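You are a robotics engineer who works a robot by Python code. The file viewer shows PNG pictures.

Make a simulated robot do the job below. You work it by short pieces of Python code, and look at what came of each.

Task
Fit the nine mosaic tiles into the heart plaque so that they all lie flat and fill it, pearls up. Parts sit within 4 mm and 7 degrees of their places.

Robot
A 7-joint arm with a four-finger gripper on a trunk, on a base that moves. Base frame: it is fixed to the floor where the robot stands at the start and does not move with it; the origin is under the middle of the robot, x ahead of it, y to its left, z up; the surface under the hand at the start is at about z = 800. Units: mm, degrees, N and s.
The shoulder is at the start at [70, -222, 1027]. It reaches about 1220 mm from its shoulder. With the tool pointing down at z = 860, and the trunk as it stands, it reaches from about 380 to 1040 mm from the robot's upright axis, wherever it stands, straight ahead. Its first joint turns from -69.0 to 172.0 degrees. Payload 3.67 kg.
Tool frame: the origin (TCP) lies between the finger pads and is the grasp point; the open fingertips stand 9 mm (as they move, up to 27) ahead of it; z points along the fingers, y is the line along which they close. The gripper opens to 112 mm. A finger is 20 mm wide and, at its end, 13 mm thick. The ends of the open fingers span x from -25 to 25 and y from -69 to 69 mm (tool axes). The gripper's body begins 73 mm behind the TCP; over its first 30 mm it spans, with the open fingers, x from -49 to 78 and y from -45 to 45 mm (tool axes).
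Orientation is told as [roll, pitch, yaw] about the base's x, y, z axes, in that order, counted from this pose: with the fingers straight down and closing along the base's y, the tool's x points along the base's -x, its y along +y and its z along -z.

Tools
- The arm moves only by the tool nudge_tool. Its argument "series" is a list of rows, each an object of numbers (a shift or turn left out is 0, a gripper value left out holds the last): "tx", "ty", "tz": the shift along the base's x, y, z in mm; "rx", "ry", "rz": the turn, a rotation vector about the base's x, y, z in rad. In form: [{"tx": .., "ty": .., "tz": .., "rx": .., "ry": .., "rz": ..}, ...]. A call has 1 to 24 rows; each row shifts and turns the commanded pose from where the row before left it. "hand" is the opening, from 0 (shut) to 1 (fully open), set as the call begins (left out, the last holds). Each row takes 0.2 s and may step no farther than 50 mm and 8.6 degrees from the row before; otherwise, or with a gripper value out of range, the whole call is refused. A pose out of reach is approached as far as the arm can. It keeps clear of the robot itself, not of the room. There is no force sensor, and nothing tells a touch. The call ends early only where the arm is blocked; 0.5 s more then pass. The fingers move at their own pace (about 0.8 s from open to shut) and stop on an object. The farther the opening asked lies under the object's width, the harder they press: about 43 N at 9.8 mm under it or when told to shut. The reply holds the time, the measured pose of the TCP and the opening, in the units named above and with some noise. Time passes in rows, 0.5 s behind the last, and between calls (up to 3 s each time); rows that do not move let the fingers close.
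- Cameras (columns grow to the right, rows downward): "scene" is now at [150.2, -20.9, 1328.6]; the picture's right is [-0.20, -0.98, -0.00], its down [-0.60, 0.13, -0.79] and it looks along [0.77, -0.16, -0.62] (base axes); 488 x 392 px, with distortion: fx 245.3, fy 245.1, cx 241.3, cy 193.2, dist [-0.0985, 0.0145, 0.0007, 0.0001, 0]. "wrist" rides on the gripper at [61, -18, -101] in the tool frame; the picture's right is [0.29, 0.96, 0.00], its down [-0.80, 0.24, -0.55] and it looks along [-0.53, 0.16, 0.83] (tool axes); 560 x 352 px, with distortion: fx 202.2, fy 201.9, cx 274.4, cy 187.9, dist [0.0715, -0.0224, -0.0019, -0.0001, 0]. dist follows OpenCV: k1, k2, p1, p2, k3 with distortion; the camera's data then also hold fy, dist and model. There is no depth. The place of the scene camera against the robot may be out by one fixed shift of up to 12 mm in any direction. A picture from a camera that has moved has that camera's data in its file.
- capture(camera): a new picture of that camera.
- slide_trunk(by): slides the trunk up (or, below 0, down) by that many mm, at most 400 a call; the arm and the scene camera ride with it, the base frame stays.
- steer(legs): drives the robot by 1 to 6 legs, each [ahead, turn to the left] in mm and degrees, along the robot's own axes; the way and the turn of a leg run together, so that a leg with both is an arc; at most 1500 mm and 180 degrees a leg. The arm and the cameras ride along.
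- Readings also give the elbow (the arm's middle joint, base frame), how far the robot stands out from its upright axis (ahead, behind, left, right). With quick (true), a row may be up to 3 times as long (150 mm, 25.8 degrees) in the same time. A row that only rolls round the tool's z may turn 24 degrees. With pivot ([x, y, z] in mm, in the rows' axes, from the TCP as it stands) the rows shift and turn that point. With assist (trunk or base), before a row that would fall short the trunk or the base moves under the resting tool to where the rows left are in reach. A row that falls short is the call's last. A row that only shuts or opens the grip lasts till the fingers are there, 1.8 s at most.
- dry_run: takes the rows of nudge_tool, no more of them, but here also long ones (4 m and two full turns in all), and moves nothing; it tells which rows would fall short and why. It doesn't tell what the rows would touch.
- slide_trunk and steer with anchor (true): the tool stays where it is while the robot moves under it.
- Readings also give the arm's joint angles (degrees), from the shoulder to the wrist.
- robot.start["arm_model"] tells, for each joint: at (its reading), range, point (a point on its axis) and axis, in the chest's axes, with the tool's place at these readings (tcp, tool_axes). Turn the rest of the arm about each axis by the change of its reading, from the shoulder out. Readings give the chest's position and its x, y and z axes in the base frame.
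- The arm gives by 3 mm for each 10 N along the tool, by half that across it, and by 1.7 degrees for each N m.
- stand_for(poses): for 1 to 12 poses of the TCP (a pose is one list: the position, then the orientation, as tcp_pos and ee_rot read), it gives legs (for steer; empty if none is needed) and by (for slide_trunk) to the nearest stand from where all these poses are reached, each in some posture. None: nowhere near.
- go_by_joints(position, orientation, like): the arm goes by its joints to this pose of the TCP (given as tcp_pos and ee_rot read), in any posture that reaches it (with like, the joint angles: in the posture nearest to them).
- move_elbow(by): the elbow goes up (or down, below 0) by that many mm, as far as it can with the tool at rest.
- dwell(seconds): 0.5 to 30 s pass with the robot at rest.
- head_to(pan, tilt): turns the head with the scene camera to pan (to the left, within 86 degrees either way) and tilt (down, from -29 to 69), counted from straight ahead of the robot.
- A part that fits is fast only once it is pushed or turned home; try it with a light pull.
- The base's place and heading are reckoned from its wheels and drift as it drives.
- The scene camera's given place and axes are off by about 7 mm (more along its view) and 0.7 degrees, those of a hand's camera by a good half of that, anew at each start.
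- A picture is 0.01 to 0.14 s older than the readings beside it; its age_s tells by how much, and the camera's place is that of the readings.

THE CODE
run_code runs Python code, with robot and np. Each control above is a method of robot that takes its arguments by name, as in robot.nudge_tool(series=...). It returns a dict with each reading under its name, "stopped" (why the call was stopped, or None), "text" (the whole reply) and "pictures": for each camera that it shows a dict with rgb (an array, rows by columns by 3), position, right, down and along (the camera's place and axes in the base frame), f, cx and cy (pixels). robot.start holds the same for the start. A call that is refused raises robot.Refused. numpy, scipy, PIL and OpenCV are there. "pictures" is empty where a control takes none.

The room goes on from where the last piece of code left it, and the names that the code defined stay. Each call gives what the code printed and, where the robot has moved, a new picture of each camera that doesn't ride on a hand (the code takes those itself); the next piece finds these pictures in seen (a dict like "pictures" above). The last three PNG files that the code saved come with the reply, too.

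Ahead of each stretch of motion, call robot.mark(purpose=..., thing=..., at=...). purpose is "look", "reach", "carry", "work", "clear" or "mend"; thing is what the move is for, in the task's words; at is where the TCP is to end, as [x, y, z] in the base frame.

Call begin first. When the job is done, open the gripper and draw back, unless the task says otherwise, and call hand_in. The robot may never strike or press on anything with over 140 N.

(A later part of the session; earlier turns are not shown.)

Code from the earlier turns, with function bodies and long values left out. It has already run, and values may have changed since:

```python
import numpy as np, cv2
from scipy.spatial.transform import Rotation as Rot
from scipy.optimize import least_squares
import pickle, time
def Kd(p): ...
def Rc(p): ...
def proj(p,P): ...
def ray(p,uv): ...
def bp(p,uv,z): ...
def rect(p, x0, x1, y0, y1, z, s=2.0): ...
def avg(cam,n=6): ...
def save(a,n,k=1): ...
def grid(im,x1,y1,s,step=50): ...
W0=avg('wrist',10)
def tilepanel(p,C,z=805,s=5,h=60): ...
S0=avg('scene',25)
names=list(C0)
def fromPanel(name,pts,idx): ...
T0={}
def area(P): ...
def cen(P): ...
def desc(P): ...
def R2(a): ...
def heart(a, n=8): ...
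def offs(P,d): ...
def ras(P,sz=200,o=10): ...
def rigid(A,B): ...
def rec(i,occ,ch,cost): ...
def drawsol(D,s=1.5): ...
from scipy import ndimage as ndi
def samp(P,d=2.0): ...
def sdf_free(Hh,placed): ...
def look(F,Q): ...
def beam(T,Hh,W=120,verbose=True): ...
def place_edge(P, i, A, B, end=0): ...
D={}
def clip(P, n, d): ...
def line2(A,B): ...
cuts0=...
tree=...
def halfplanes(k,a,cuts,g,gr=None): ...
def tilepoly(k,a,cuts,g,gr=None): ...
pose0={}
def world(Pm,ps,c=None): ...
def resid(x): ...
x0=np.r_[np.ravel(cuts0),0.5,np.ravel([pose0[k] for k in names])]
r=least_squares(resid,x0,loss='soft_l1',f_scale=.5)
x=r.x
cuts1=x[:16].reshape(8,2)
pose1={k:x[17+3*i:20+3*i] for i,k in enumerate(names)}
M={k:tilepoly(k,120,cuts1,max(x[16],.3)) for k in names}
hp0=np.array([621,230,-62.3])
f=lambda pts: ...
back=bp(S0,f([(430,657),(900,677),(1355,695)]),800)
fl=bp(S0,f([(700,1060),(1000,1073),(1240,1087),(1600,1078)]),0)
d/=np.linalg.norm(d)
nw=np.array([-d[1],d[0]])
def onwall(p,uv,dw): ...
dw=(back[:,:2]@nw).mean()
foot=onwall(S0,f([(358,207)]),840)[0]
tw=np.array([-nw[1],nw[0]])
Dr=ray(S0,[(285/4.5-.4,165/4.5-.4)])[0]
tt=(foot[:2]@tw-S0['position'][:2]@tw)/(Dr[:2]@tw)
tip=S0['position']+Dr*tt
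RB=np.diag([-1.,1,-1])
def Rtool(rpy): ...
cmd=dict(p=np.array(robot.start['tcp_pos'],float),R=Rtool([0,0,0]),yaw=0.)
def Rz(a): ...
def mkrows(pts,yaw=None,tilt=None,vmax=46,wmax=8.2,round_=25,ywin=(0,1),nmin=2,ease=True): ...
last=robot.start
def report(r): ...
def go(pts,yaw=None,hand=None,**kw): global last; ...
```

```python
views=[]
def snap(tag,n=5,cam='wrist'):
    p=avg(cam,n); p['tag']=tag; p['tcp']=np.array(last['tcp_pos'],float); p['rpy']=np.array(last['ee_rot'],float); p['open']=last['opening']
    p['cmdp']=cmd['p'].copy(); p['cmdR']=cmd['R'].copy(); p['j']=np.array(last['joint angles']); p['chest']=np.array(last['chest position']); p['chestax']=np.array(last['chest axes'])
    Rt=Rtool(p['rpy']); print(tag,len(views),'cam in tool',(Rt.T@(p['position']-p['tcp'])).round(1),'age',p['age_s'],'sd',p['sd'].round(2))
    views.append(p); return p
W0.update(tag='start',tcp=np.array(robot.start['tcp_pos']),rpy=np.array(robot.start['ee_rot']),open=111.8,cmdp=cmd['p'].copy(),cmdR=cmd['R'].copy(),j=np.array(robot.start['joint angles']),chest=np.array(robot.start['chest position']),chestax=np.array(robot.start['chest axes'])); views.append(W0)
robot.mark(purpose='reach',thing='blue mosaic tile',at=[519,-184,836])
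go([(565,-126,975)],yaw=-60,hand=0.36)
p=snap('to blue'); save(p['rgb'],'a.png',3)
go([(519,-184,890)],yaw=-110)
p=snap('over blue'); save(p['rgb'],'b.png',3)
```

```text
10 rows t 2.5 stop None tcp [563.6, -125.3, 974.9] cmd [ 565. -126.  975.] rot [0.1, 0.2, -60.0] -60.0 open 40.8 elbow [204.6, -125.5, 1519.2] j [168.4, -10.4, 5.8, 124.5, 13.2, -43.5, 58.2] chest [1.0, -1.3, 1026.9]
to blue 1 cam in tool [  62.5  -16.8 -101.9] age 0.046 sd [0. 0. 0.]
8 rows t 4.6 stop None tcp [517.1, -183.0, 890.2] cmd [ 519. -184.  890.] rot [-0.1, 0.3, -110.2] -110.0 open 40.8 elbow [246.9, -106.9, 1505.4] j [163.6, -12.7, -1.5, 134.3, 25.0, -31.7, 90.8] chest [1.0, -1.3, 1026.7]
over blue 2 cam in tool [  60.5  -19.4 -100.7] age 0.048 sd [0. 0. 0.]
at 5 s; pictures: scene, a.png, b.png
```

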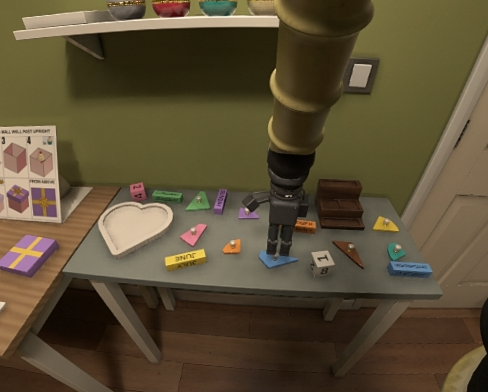

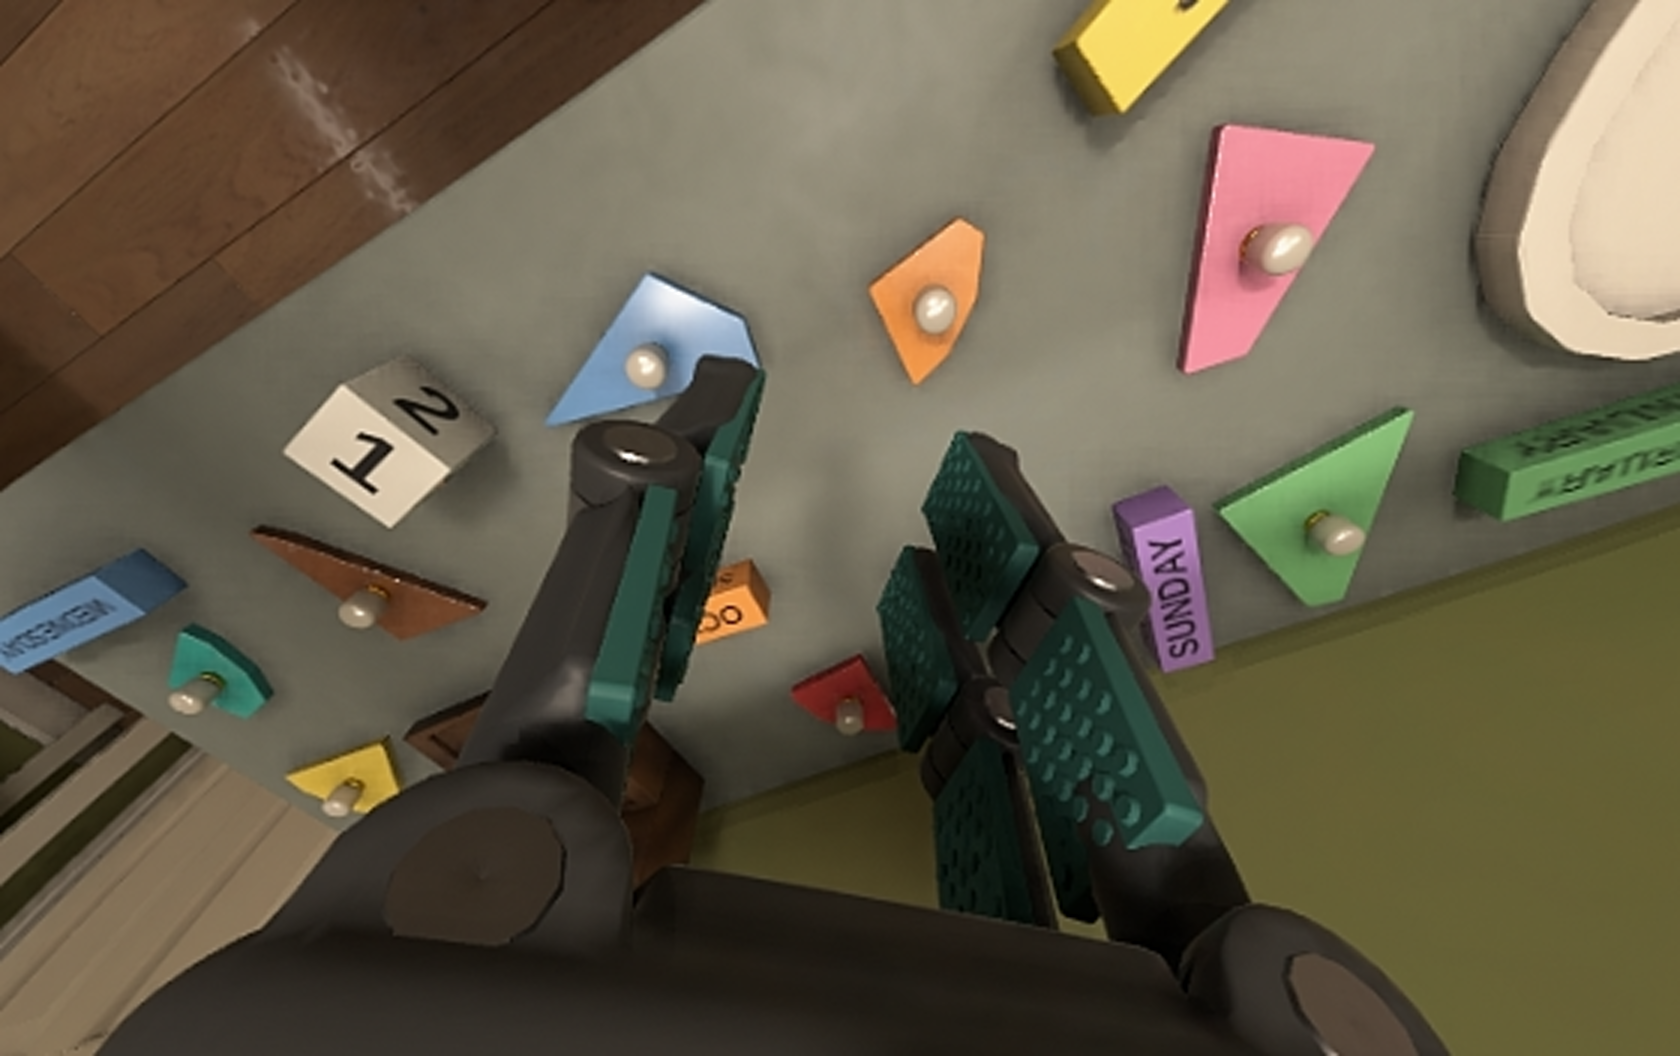

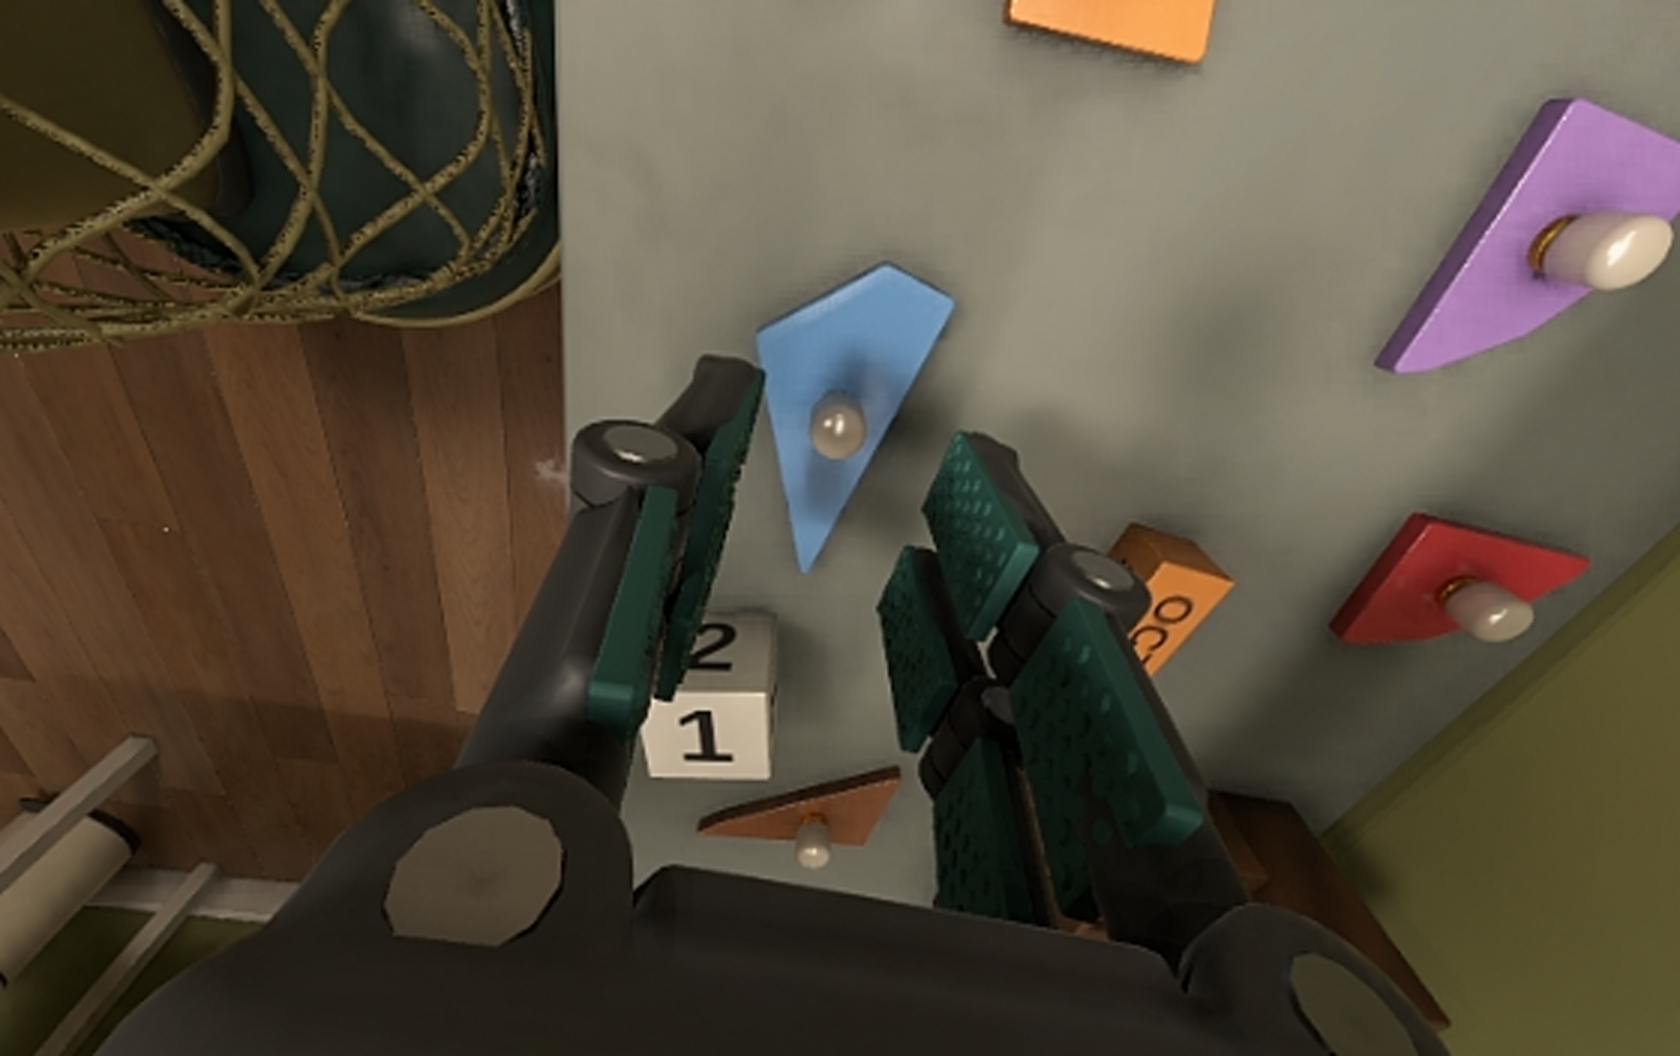

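```python
def crop(p,x0,y0,x1,y1,k,name=None,interp=cv2.INTER_CUBIC):
    a=np.clip(p['rgb'][y0:y1,x0:x1],0,255).astype(np.uint8); a=cv2.resize(a,None,fx=k,fy=k,interpolation=interp)
    for x in range((x0//10+1)*10,x1,10):
        c=int((x-x0+.5)*k); cv2.line(a,(c,0),(c,8),(255,255,0)); cv2.putText(a,str(x),(c-12,20),0,.4,(255,255,0))
    for y in range((y0//10+1)*10,y1,10):
        c=int((y-y0+.5)*k); cv2.line(a,(0,c),(8,c),(255,255,0)); cv2.putText(a,str(y),(10,c+4),0,.4,(255,255,0))
    if name: save(a,name)
    return a
p=views[2]
crop(p,215,75,365,260,8,'a.png'); crop(p,440,20,560,135,10,'b.png')
crop(views[1],215,105,365,260,8,'c.png');
```

```text
at 5 s; pictures: a.png, b.png, c.png
```

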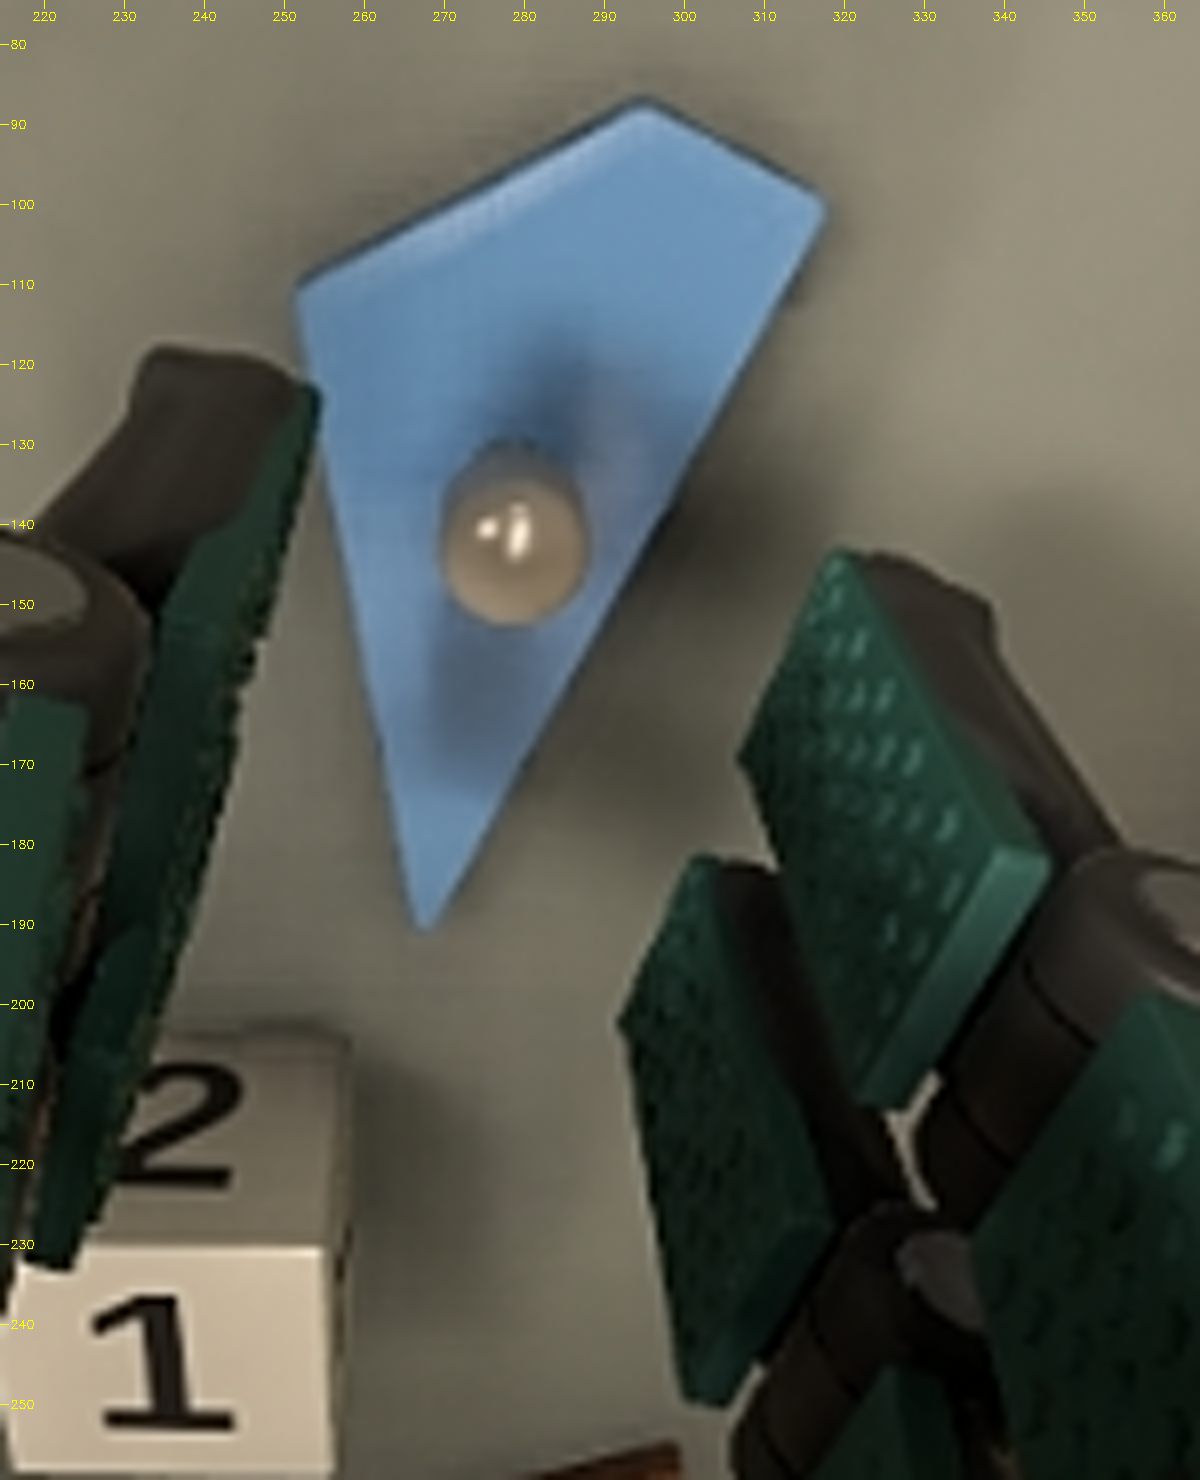

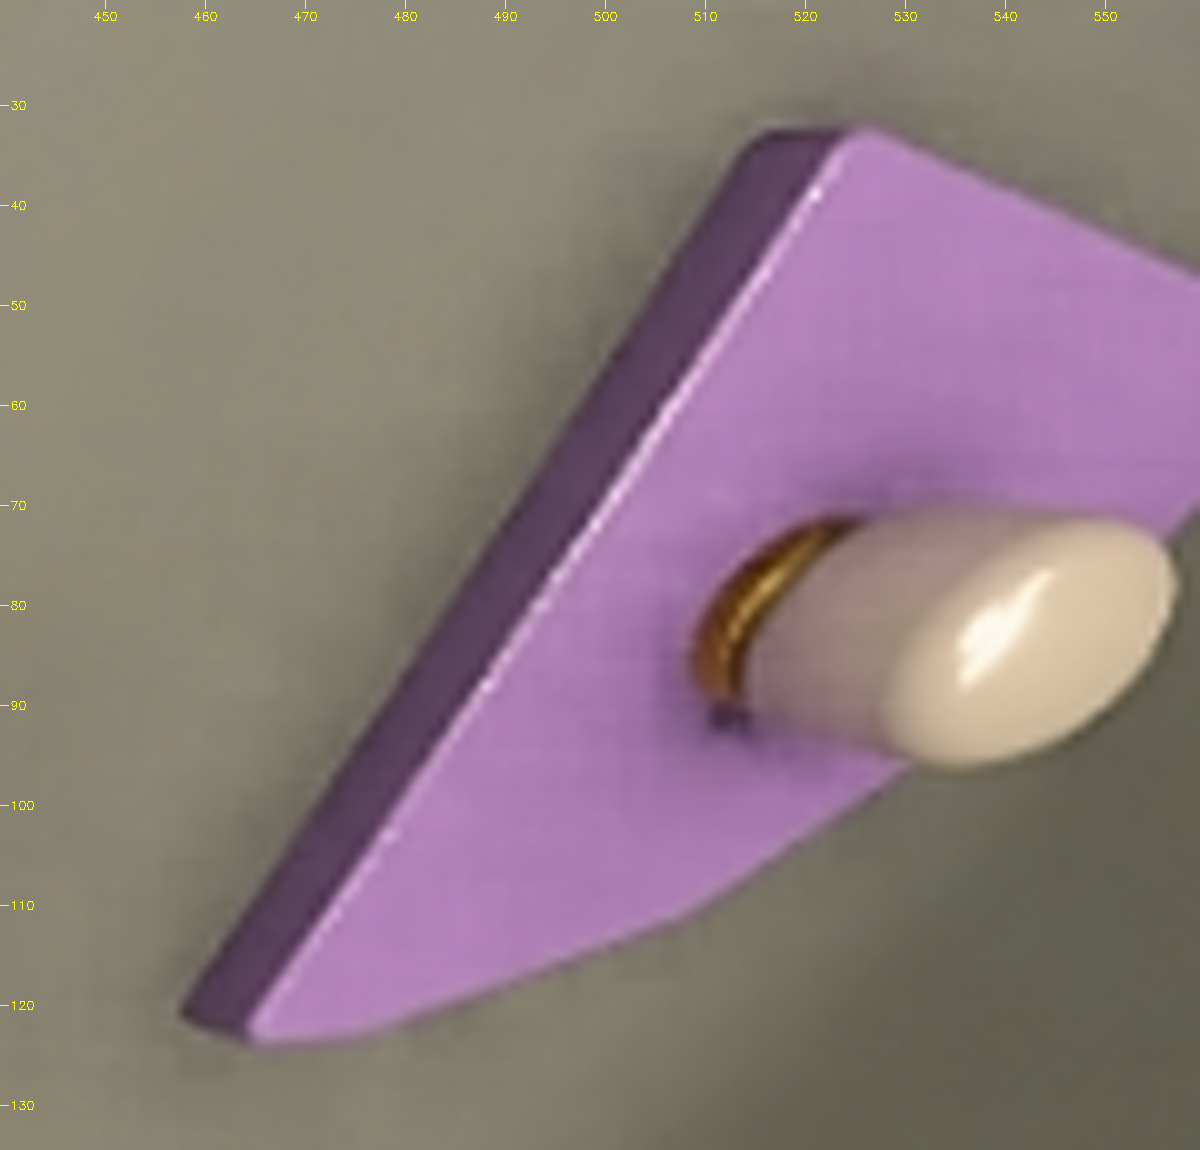

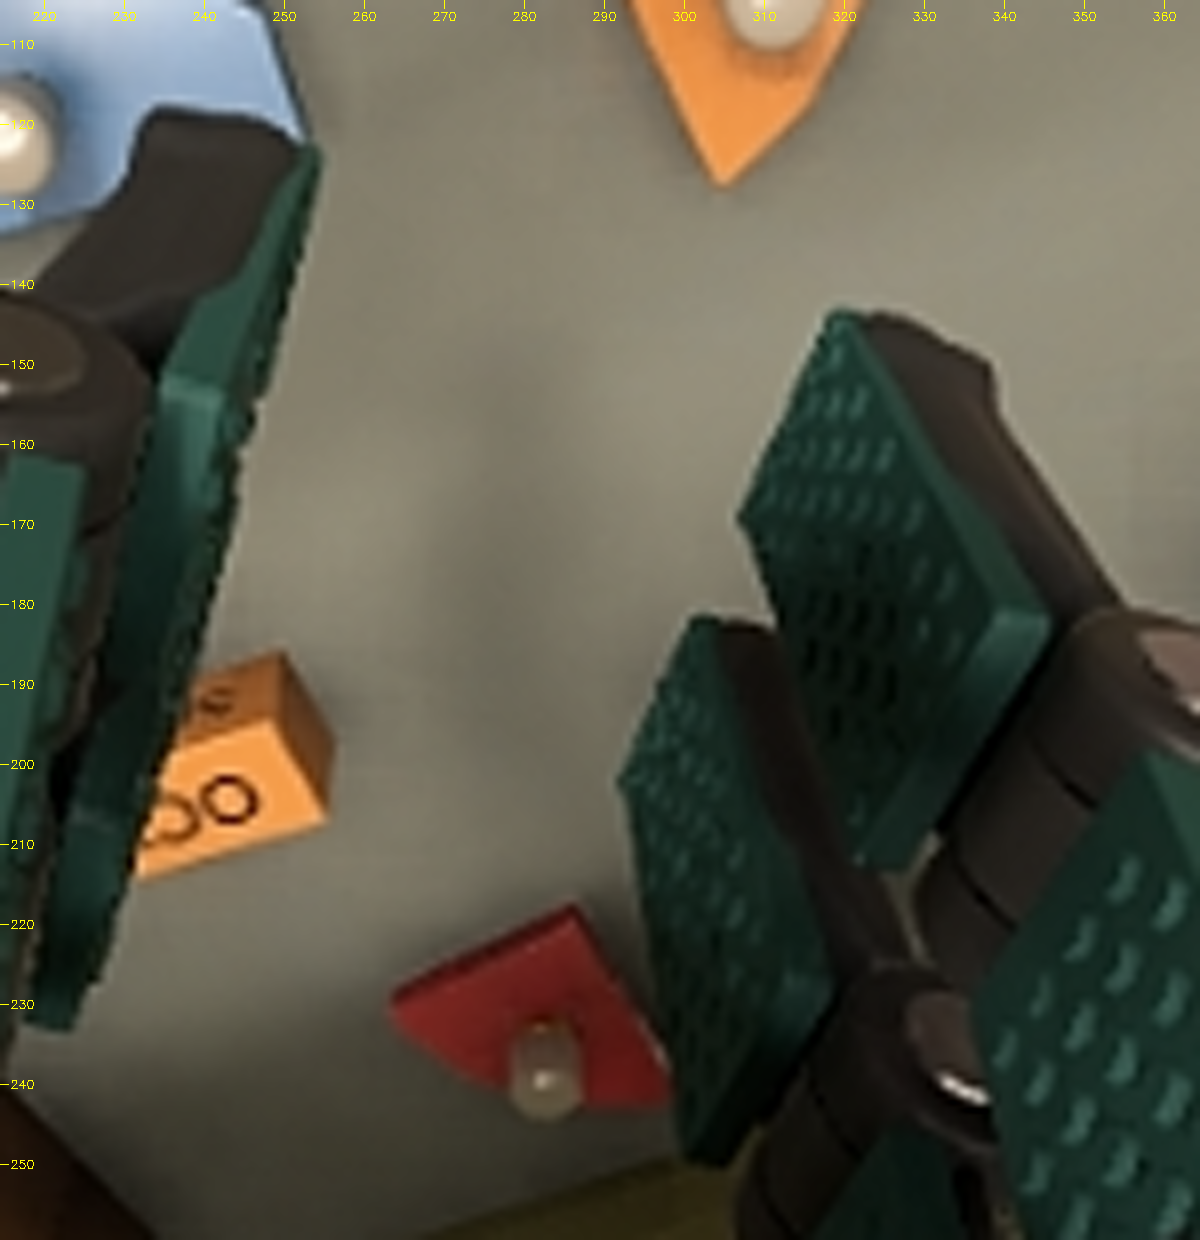

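```python
from scipy.special import erf
def polymask(pts,k=3,dil=2):
    m=np.zeros((352,560),np.uint8); cv2.fillPoly(m,[np.round(np.array(pts)/k).astype(np.int32)],1); return cv2.dilate(m,np.ones((2*dil+1,2*dil+1),np.uint8))
GM={}
GM[41]=polymask([(696,355),(765,368),(680,700),(645,705),(618,810),(632,905),(665,865),(935,905),(920,760),(875,605),(905,545),(935,545),(920,510),(955,432),(1018,450),(1065,545),(1150,590),(1205,790),(1250,905),(1340,930),(1450,1056),(95,1056),(270,925),(300,860),(455,770),(570,520),(572,440),(610,420),(660,420),(690,390)],dil=1)
GM[112]=polymask([(450,312),(548,333),(540,575),(470,660),(470,735),(490,765),(600,790),(635,895),(665,865),(1110,935),(1125,880),(1025,680),(1060,628),(1105,640),(1090,590),(1145,512),(1215,535),(1340,680),(1440,710),(1478,770),(1405,815),(1385,985),(1450,1056),(95,1056),(280,905),(165,740),(65,410),(160,375),(300,385)],dil=1)
c0={k:cen(M[k]) for k in names}
PR={}; PRI={}     # parameters and priors (mean, sd)
def setp(n,v,sd): PR[n]=np.atleast_1d(np.array(v,float)); PRI[n]=(PR[n].copy(),np.ones(len(PR[n]))*sd)
setp('a',120,5); setp('g',.5,1); setp('zt',799,6); setp('th',6,2); setp('X',np.zeros(6),np.array([3,3,3,.4,.4,.4]))
for i in range(8): setp(f'c{i}',cuts1[i],3)
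setp('hp',hp0,10); setp('zr',819,5); setp('zf',812,5); setp('wi',.5,1); setp('wo',15,3)
for k in names: setp('T_'+k,pose1[k],10)
Rct=(Rtool([0,0,0]).T@Rc(W0).T)  # nominal camera axes in the tool frame (columns)
tct=np.array([61.,-18,-101])
def rv(v): return Rot.from_rotvec(np.radians(v)).as_matrix()
def camof(i,P=PR):
    # camera pose of view i: R (columns = axes), t
    v=views[i]; d=P[f'V{i}']; X=P['X']; R0=v['R0']
    return rv(d[3:])@R0@rv(X[3:]), v['position']+R0@X[:3]+d[:3]
def camdict(i):
    R,t=camof(i); p=dict(views[i]); p['position']=t; p['right'],p['down'],p['along']=R.T; return p
def shape_hp(k,P=PR):
    if k=='in' or k=='out':
        Hh=heart(P['a'][0]); E=np.roll(Hh,-1,0)-Hh; E/=np.linalg.norm(E,axis=1)[:,None]; Nn=np.c_[E[:,1],-E[:,0]]
        return np.c_[Nn,(Nn*Hh).sum(1)+P['wi' if k=='in' else 'wo'][0]]
    hp=halfplanes(k,P['a'][0],[P[f'c{i}'] for i in range(8)],P['g'][0]); hp[:,2]-=hp[:,:2]@c0[k]; return hp
def shape_poly(k,P=PR):
    if k in('in','out'): return offs(heart(P['a'][0]),P['wi' if k=='in' else 'wo'][0])
    return tilepoly(k,P['a'][0],[P[f'c{i}'] for i in range(8)],P['g'][0])-c0[k]
def shape_edges(k):
    Q=shape_poly(k); hp=shape_hp(k); out=[]
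    for a,b in zip(Q,np.roll(Q,-1,0)):
        e=np.argmin(np.abs(hp[:,:2]@a-hp[:,2])+np.abs(hp[:,:2]@b-hp[:,2])); out.append((e,a,b,hp[e,:2]))
    return out
def inst(o,i,P=PR):
    # o=(kind,name,param) -> R,t of the top face, depth of the side, parameter names
    kind,k,pn=o
    if kind=='plaque':
        x=P[pn]; return Rz(x[2]),np.array([x[0],x[1],P['zr'][0]]),(P['zr'][0]-P['zf'][0] if k=='in' else P['zr'][0]-P['zt'][0]),[pn,'zr','a']+(['zf','wi'] if k=='in' else ['zt','wo'])
    sh=['a','g','th',pn]+[f'c{c}' for c,s in tree[k]]
    if kind in('table','placed'):
        x=P[pn]; zn='zt' if kind=='table' else 'zf'; return Rz(x[2]),np.array([x[0],x[1],P[zn][0]+P['th'][0]]),P['th'][0],sh+[zn]
    if kind=='held':   # pose in the tool frame (flipped to be z-up)
        Rt,tt=toolof(i,P); x=P[pn]; Rt=Rt@RB
        return Rt@rv([x[3],x[4],0])@Rz(x[5]),tt+Rt@x[:3],P['th'][0],sh
def toolof(i,P=PR):
    R,t=camof(i,P); X=P['X']; Rt=R@rv(X[3:]).T@Rct.T; return Rt,t-Rt@(tct+Rct@X[:3])
PEARL=dict(r=8.,h=22.); pk={k:np.zeros(2) for k in names}
def pearlmask(i,p):
    m=np.zeros((352,560),np.uint8); a=np.linspace(0,2*np.pi,16)
    for o in views[i]['objs']:
        if o[0]=='plaque': continue
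        R,t,h,_=inst(o,i); Q=np.vstack([np.c_[pk[o[1]][0]+r*np.cos(a),pk[o[1]][1]+r*np.sin(a),np.full(16,z)] for r,z in [(7.5,0),(8.5,8),(8.5,PEARL['h']-5),(4,PEARL['h'])]])
        uv=proj(p,Q@R.T+t)
        if uv.min()>-500: cv2.fillConvexPoly(m,cv2.convexHull(np.round(uv).astype(np.int32)),1)
    return m
def stepfit(s,prof,cands,w,sig=.62,half=2.2):
    best=None; errs=[]
    for d in cands:
        wt=np.clip(np.minimum(s-(d-half),(d+w+half)-s)*2+.5,0,1)
        a=.5*(1+erf((s-d)/sig/2**.5))
        if w>0: b=.5*(1+erf((s-d-w)/sig/2**.5)); A=np.stack([1-a,a-b,b],1)
        else: A=np.stack([1-a,a],1)
        AW=A*wt[:,None]; c=np.linalg.solve(AW.T@A+1e-6*np.eye(A.shape[1]),AW.T@prof)
        e=(wt[:,None]*(prof-A@c)**2).sum(); mu=(wt[:,None]*prof).sum(0)/wt.sum(); tot=(wt[:,None]*(prof-mu)**2).sum()
        errs.append((tot-e,e,tot,wt.sum()))
    E=np.array(errs); sc=E[:,0]-3*E[:,1]; j=int(np.argmax(sc))
    if j==0 or j==len(cands)-1: return None
    dd=.5*(sc[j-1]-sc[j+1])/(sc[j-1]-2*sc[j]+sc[j+1]); return cands[j]+dd*(cands[1]-cands[0]),np.sqrt(E[j,0]/E[j,3]),E[j,1]/E[j,2]
OBS={}
def measure(i,rng=2.,only=None,mincon=7):
    v=views[i]; p=camdict(i); img=np.asarray(v['rgb'],np.float32); K,dist=Kd(v)
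    mask=v['gm']|pearlmask(i,p)
    if 'xm' in v: mask=mask|v['xm']
    hm=np.zeros_like(mask)
    for o in v['objs']:
        if o[0]=='held':
            R,t,h,_=inst(o,i); Q=shape_poly(o[1]); Q=np.vstack([np.c_[Q,np.full(len(Q),z)] for z in (0,-h)])
            cv2.fillConvexPoly(hm,cv2.convexHull(np.round(proj(p,Q@R.T+t)).astype(np.int32)),1)
    hm=cv2.dilate(hm,np.ones((3,3),np.uint8))
    placed=[o for o in v['objs'] if o[0]=='placed']
    for o in v['objs']:
        if only is not None and o[1] not in only: continue
        R,t,h,_=inst(o,i); obs=[]; mk=mask if o[0]=='held' else mask|hm
        for e,a,b,n in shape_edges(o[1]):
            L=np.linalg.norm(b-a); 
            A=np.r_[a,0]@R.T+t; B=np.r_[b,0]@R.T+t; nn=np.r_[n,0]@R.T*(-1 if o[1]=='in' else 1)
            uv=proj(p,np.array([A,(A+B)/2,B]))
            if uv[1].min()<-300 or L<6: continue
            ppm=np.linalg.norm(proj(p,(A+B)/2+(B-A)/L)-uv[1]); mg=1.2+1.5/ppm
            if o[1]=='out' and e in(0,17): mg+=0
            if L-2*mg<2: continue
            m=max(1,int(round((L-2*mg)*ppm/7))); cl=(L-2*mg)/m
            for j in range(m):
                sm=mg+cl*(j+.5); 
                if o[1]=='out' and ((e==0 and sm<22) or (e==17 and sm>L-22)): continue
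                X=A+(B-A)*((sm+np.linspace(-.45,.45,7)*cl)/L)[:,None]; U=proj(p,X)
                if U.min()<4 or U[:,0].max()>555 or U[:,1].max()>347: continue
                tg=U[-1]-U[0]; tg/=np.linalg.norm(tg); n2=np.array([tg[1],-tg[0]])
                if (proj(p,X[3]+nn)-U[3])@n2<0: n2=-n2
                w=(proj(p,X[3]-h*R[:,2])-U[3])@n2
                if o[0]=='placed' or o[1]=='in':
                    # next to a neighbour or to the rim only a narrow seam shows: handled apart
                    q=X[3]+nn*4; near=False
                    for o2 in placed:
                        if o2 is o: continue
                        R_,t_,_,_=inst(o2,i); hp=shape_hp(o2[1])
                        for qq in (q,X[0]+nn*4,X[-1]+nn*4):
                            if (hp[:,:2]@(R_.T@(qq-t_))[:2]-hp[:,2]).max()<0: near=True
                    if o[0]=='placed' and e<(9 if tree[o[1]][0][1]<0 else 10): near=True
                    if near: 
                        if o[1]=='in' and not v.get('rimseam',False): continue
                        if o[0]=='placed' and not v.get('seam',False): continue
                        w=0
                jobs=[(0,0,0)] if w<.6 else ([(0,0,w)] if w<4.5 else [(0,0,0),(1,w,0)])
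                for lev,s0,ww in jobs:
                    s=np.arange(-rng-2.5,rng+ww+2.51,.25); G=(U[:,None]+(s+s0)[None,:,None]*n2).astype(np.float32)
                    core=(s>-2.2)&(s<ww+2.2); Gi=np.round(G[:,core]).astype(int)
                    if Gi.min()<0 or Gi[...,0].max()>559 or Gi[...,1].max()>351 or mk[Gi[...,1],Gi[...,0]].any(): continue
                    prof=ndi.map_coordinates(img[...,0],[G[...,1],G[...,0]],order=1),ndi.map_coordinates(img[...,1],[G[...,1],G[...,0]],order=1),ndi.map_coordinates(img[...,2],[G[...,1],G[...,0]],order=1)
                    prof=np.stack(prof,-1).mean(0)
                    r=stepfit(s,prof,np.arange(-rng,rng+.01,.25),ww)
                    if r is None or r[1]<mincon or r[2]>.2: continue
                    u=U[3]+(s0+r[0])*n2
                    sg=(.22 if ww==0 and lev==0 and w<.6 else .32)*(1+8*r[2])*(1+6/r[1])
                    obs.append((e,lev,u[0],u[1],sg,n2[0],n2[1]))
        if obs:
            O=np.array(obs); nrm=cv2.undistortPointsIter(O[:,2:4].reshape(-1,1,2).copy(),K,dist,None,None,(3,50,1e-9)).reshape(-1,2)
            OBS[(i,o)]=(O,np.c_[nrm,np.ones(len(O))])
        else: OBS.pop((i,o),None)
def gres(key,P):
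    i,o=key; O,d=OBS[key]; Rk,tk=camof(i,P); R,t,h,_=inst(o,i,P); hp=shape_hp(o[1],P)[O[:,0].astype(int)]
    A=np.c_[hp[:,:2]*hp[:,2:],-h*O[:,1]]@R.T+t-tk; Dv=np.c_[-hp[:,1],hp[:,0],0*hp[:,0]]@R.T
    Nn=np.cross(A,Dv)@Rk; return 202*(Nn*d).sum(1)/np.hypot(Nn[:,0],Nn[:,1])/O[:,4]
EXTRA=[]
def solve(free=None,its=4,vs=None,verbose=True):
    keys=[k for k in OBS if vs is None or k[0] in vs]
    fn=[n for n in PR if free is None or n in free]; ix={}; n=0
    for a in fn: ix[a]=n; n+=len(PR[a])
    for it in range(its):
        Hs=np.zeros((n,n)); b=np.zeros(n); allr=[]
        for a in fn:
            m,s=PRI[a]; j=np.arange(len(m))+ix[a]; Hs[j,j]+=1/s**2; b[j]-=(PR[a]-m)/s**2
        fs=[((lambda P,k=k:gres(k,P)),inst(k[1],k[0])[3]+['X',f'V{k[0]}'],True) for k in keys]+[(f_,d_,False) for f_,d_ in EXTRA]
        for fun,dep,rob in fs:
            dep=[a for a in dict.fromkeys(dep) if a in ix]
            if not dep: continue
            r=fun(PR); J=[];cols_=[]
            for a in dep:
                for j in range(len(PR[a])):
                    old=PR[a][j]; PR[a][j]=old+1e-4; J.append((fun(PR)-r)/1e-4); PR[a][j]=old; cols_.append(ix[a]+j)
            J=np.array(J).T; w=1/(1+(r/1.5)**2) if rob else np.ones(len(r))
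            Hs[np.ix_(cols_,cols_)]+=J.T@(J*w[:,None]); b[cols_]-=J.T@(w*r)
            if rob: allr.append(r)
        dx=np.linalg.solve(Hs,b)
        for a in fn: PR[a]=PR[a]+dx[ix[a]:ix[a]+len(PR[a])]
    global COV,IX; COV=np.linalg.inv(Hs); IX=ix
    if verbose and allr: r=np.concatenate(allr); print('n',len(r),'med|r|',np.median(np.abs(r)).round(2),'out',(np.abs(r)>3).mean().round(3))
def show(ns):
    for a in ns: print(a,PR[a].round(2),'+-',np.sqrt(np.diag(COV)[IX[a]:IX[a]+len(PR[a])]).round(2) if a in IX else '')
def overlay(i,name=None,k=3,box=(0,0,560,352),pts=True):
    p=camdict(i); x0,y0,x1,y1=box; im=cv2.resize(np.clip(p['rgb'][y0:y1,x0:x1],0,255).astype(np.uint8),None,fx=k,fy=k,interpolation=cv2.INTER_CUBIC)
    T=lambda uv:np.round(((uv-[x0,y0]+.5)*k-.5)*16).astype(np.int32)
    for o in p['objs']:
        R,t,h,_=inst(o,i); Q=shape_poly(o[1]); Q=np.vstack([a+(b-a)*np.linspace(0,1,8)[:-1,None] for a,b in zip(Q,np.roll(Q,-1,0))])
        uv=proj(p,np.c_[Q,np.zeros(len(Q))]@R.T+t)
        if uv.min()>-1000: cv2.polylines(im,[T(uv)],True,(255,255,255) if o[0]!='plaque' else (0,0,255),1,cv2.LINE_AA,4)
        if pts and (i,o) in OBS:
            for u,r in zip(OBS[(i,o)][0][:,2:4],gres((i,o),PR)): cv2.circle(im,tuple(int(z) for z in T(u)),32,(0,255,0) if abs(r)<3 else (255,0,0),-1,cv2.LINE_AA,4)
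    if name: save(im,name)
    return im
state={k:('table',k,'T_'+k) for k in names}; plq=[('plaque','in','hp'),('plaque','out','hp')]
def addview(i):
    v=views[i]; v['R0']=Rc(v).T; setp(f'V{i}',np.zeros(6),np.array([1,1,1,.2,.2,.2])); v['objs']=list(state.values())+list(plq)
    v['gm']=GM[min(GM,key=lambda o:abs(o-v['open']))]
for i in range(3): addview(i)
t=time.time()
for rng in (5,4,3,2,1.5):
    for i in range(3): measure(i,rng)
    solve()
print(time.time()-t)
show(PR)
for i in range(3): overlay(i,'abc'[i]+'.png')
```

```text
n 385 med|r| 0.48 out 0.138
n 387 med|r| 0.32 out 0.111
n 395 med|r| 0.39 out 0.116
n 382 med|r| 0.32 out 0.05
n 383 med|r| 0.32 out 0.023
22.3366641998291
a [119.41] +- [0.93]
g [0.02] +- [0.19]
zt [798.38] +- [2.62]
th [8.37] +- [0.57]
X [ 0.53  0.15 -0.01  0.02 -0.15 -0.37] +- [1.06 1.66 2.1  0.17 0.23 0.29]
c0 [-38.68   7.34] +- [0.26 0.28]
c1 [-117.12    6.17] +- [0.54 0.78]
c2 [-156.74  -66.88] +- [0.55 1.13]
c3 [-71.7    7.56] +- [0.66 0.82]
c4 [59.2  54.54] +- [1.08 1.04]
c5 [-21.55 -14.58] +- [1.31 1.54]
c6 [ 33.26 -25.27] +- [0.25 0.51]
c7 [-62.79 -32.86] +- [0.43 0.66]
hp [620.37 227.77 -61.57] +- [2.37 2.23 0.38]
zr [819.17] +- [2.58]
zf [812.] +- [5.]
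wi [0.52] +- [0.54]
wo [14.98] +- [0.57]
T_green [801.45 -12.95  33.23] +- [2.01 2.03 0.61]
T_pink [654.05  19.02 -83.42] +- [1.49 1.56 0.47]
T_purple [ 701.62 -154.72  -36.01] +- [1.86 1.56 0.7 ]
T_red [ 726.76 -265.05 -167.5 ] +- [2.29 2.25 1.23]
T_orange [582.99 -85.24 -32.29] +- [1.66 1.11 0.73]
T_blue [ 519.08 -182.77  151.32] +- [1.16 1.16 0.37]
T_brown [ 497.11 -385.33 -160.84] +- [2.07 2.45 0.48]
T_yellow [ 561.13 -562.02   95.3 ] +- [3.17 4.28 1.77]
T_teal [ 466.18 -522.61   33.18] +- [2.96 4.42 2.4 ]
V0 [ 0.56  0.02  0.25  0.09 -0.02 -0.02] +- [0.91 0.92 0.83 0.16 0.17 0.12]
V1 [-0.8   0.71 -0.93 -0.2   0.08  0.07] +- [0.74 0.74 0.64 0.13 0.14 0.12]
V2 [ 0.19 -0.56  0.69  0.13 -0.04  0.  ] +- [0.88 0.88 0.78 0.16 0.16 0.13]
at 5 s; pictures: a.png, b.png, c.png
```

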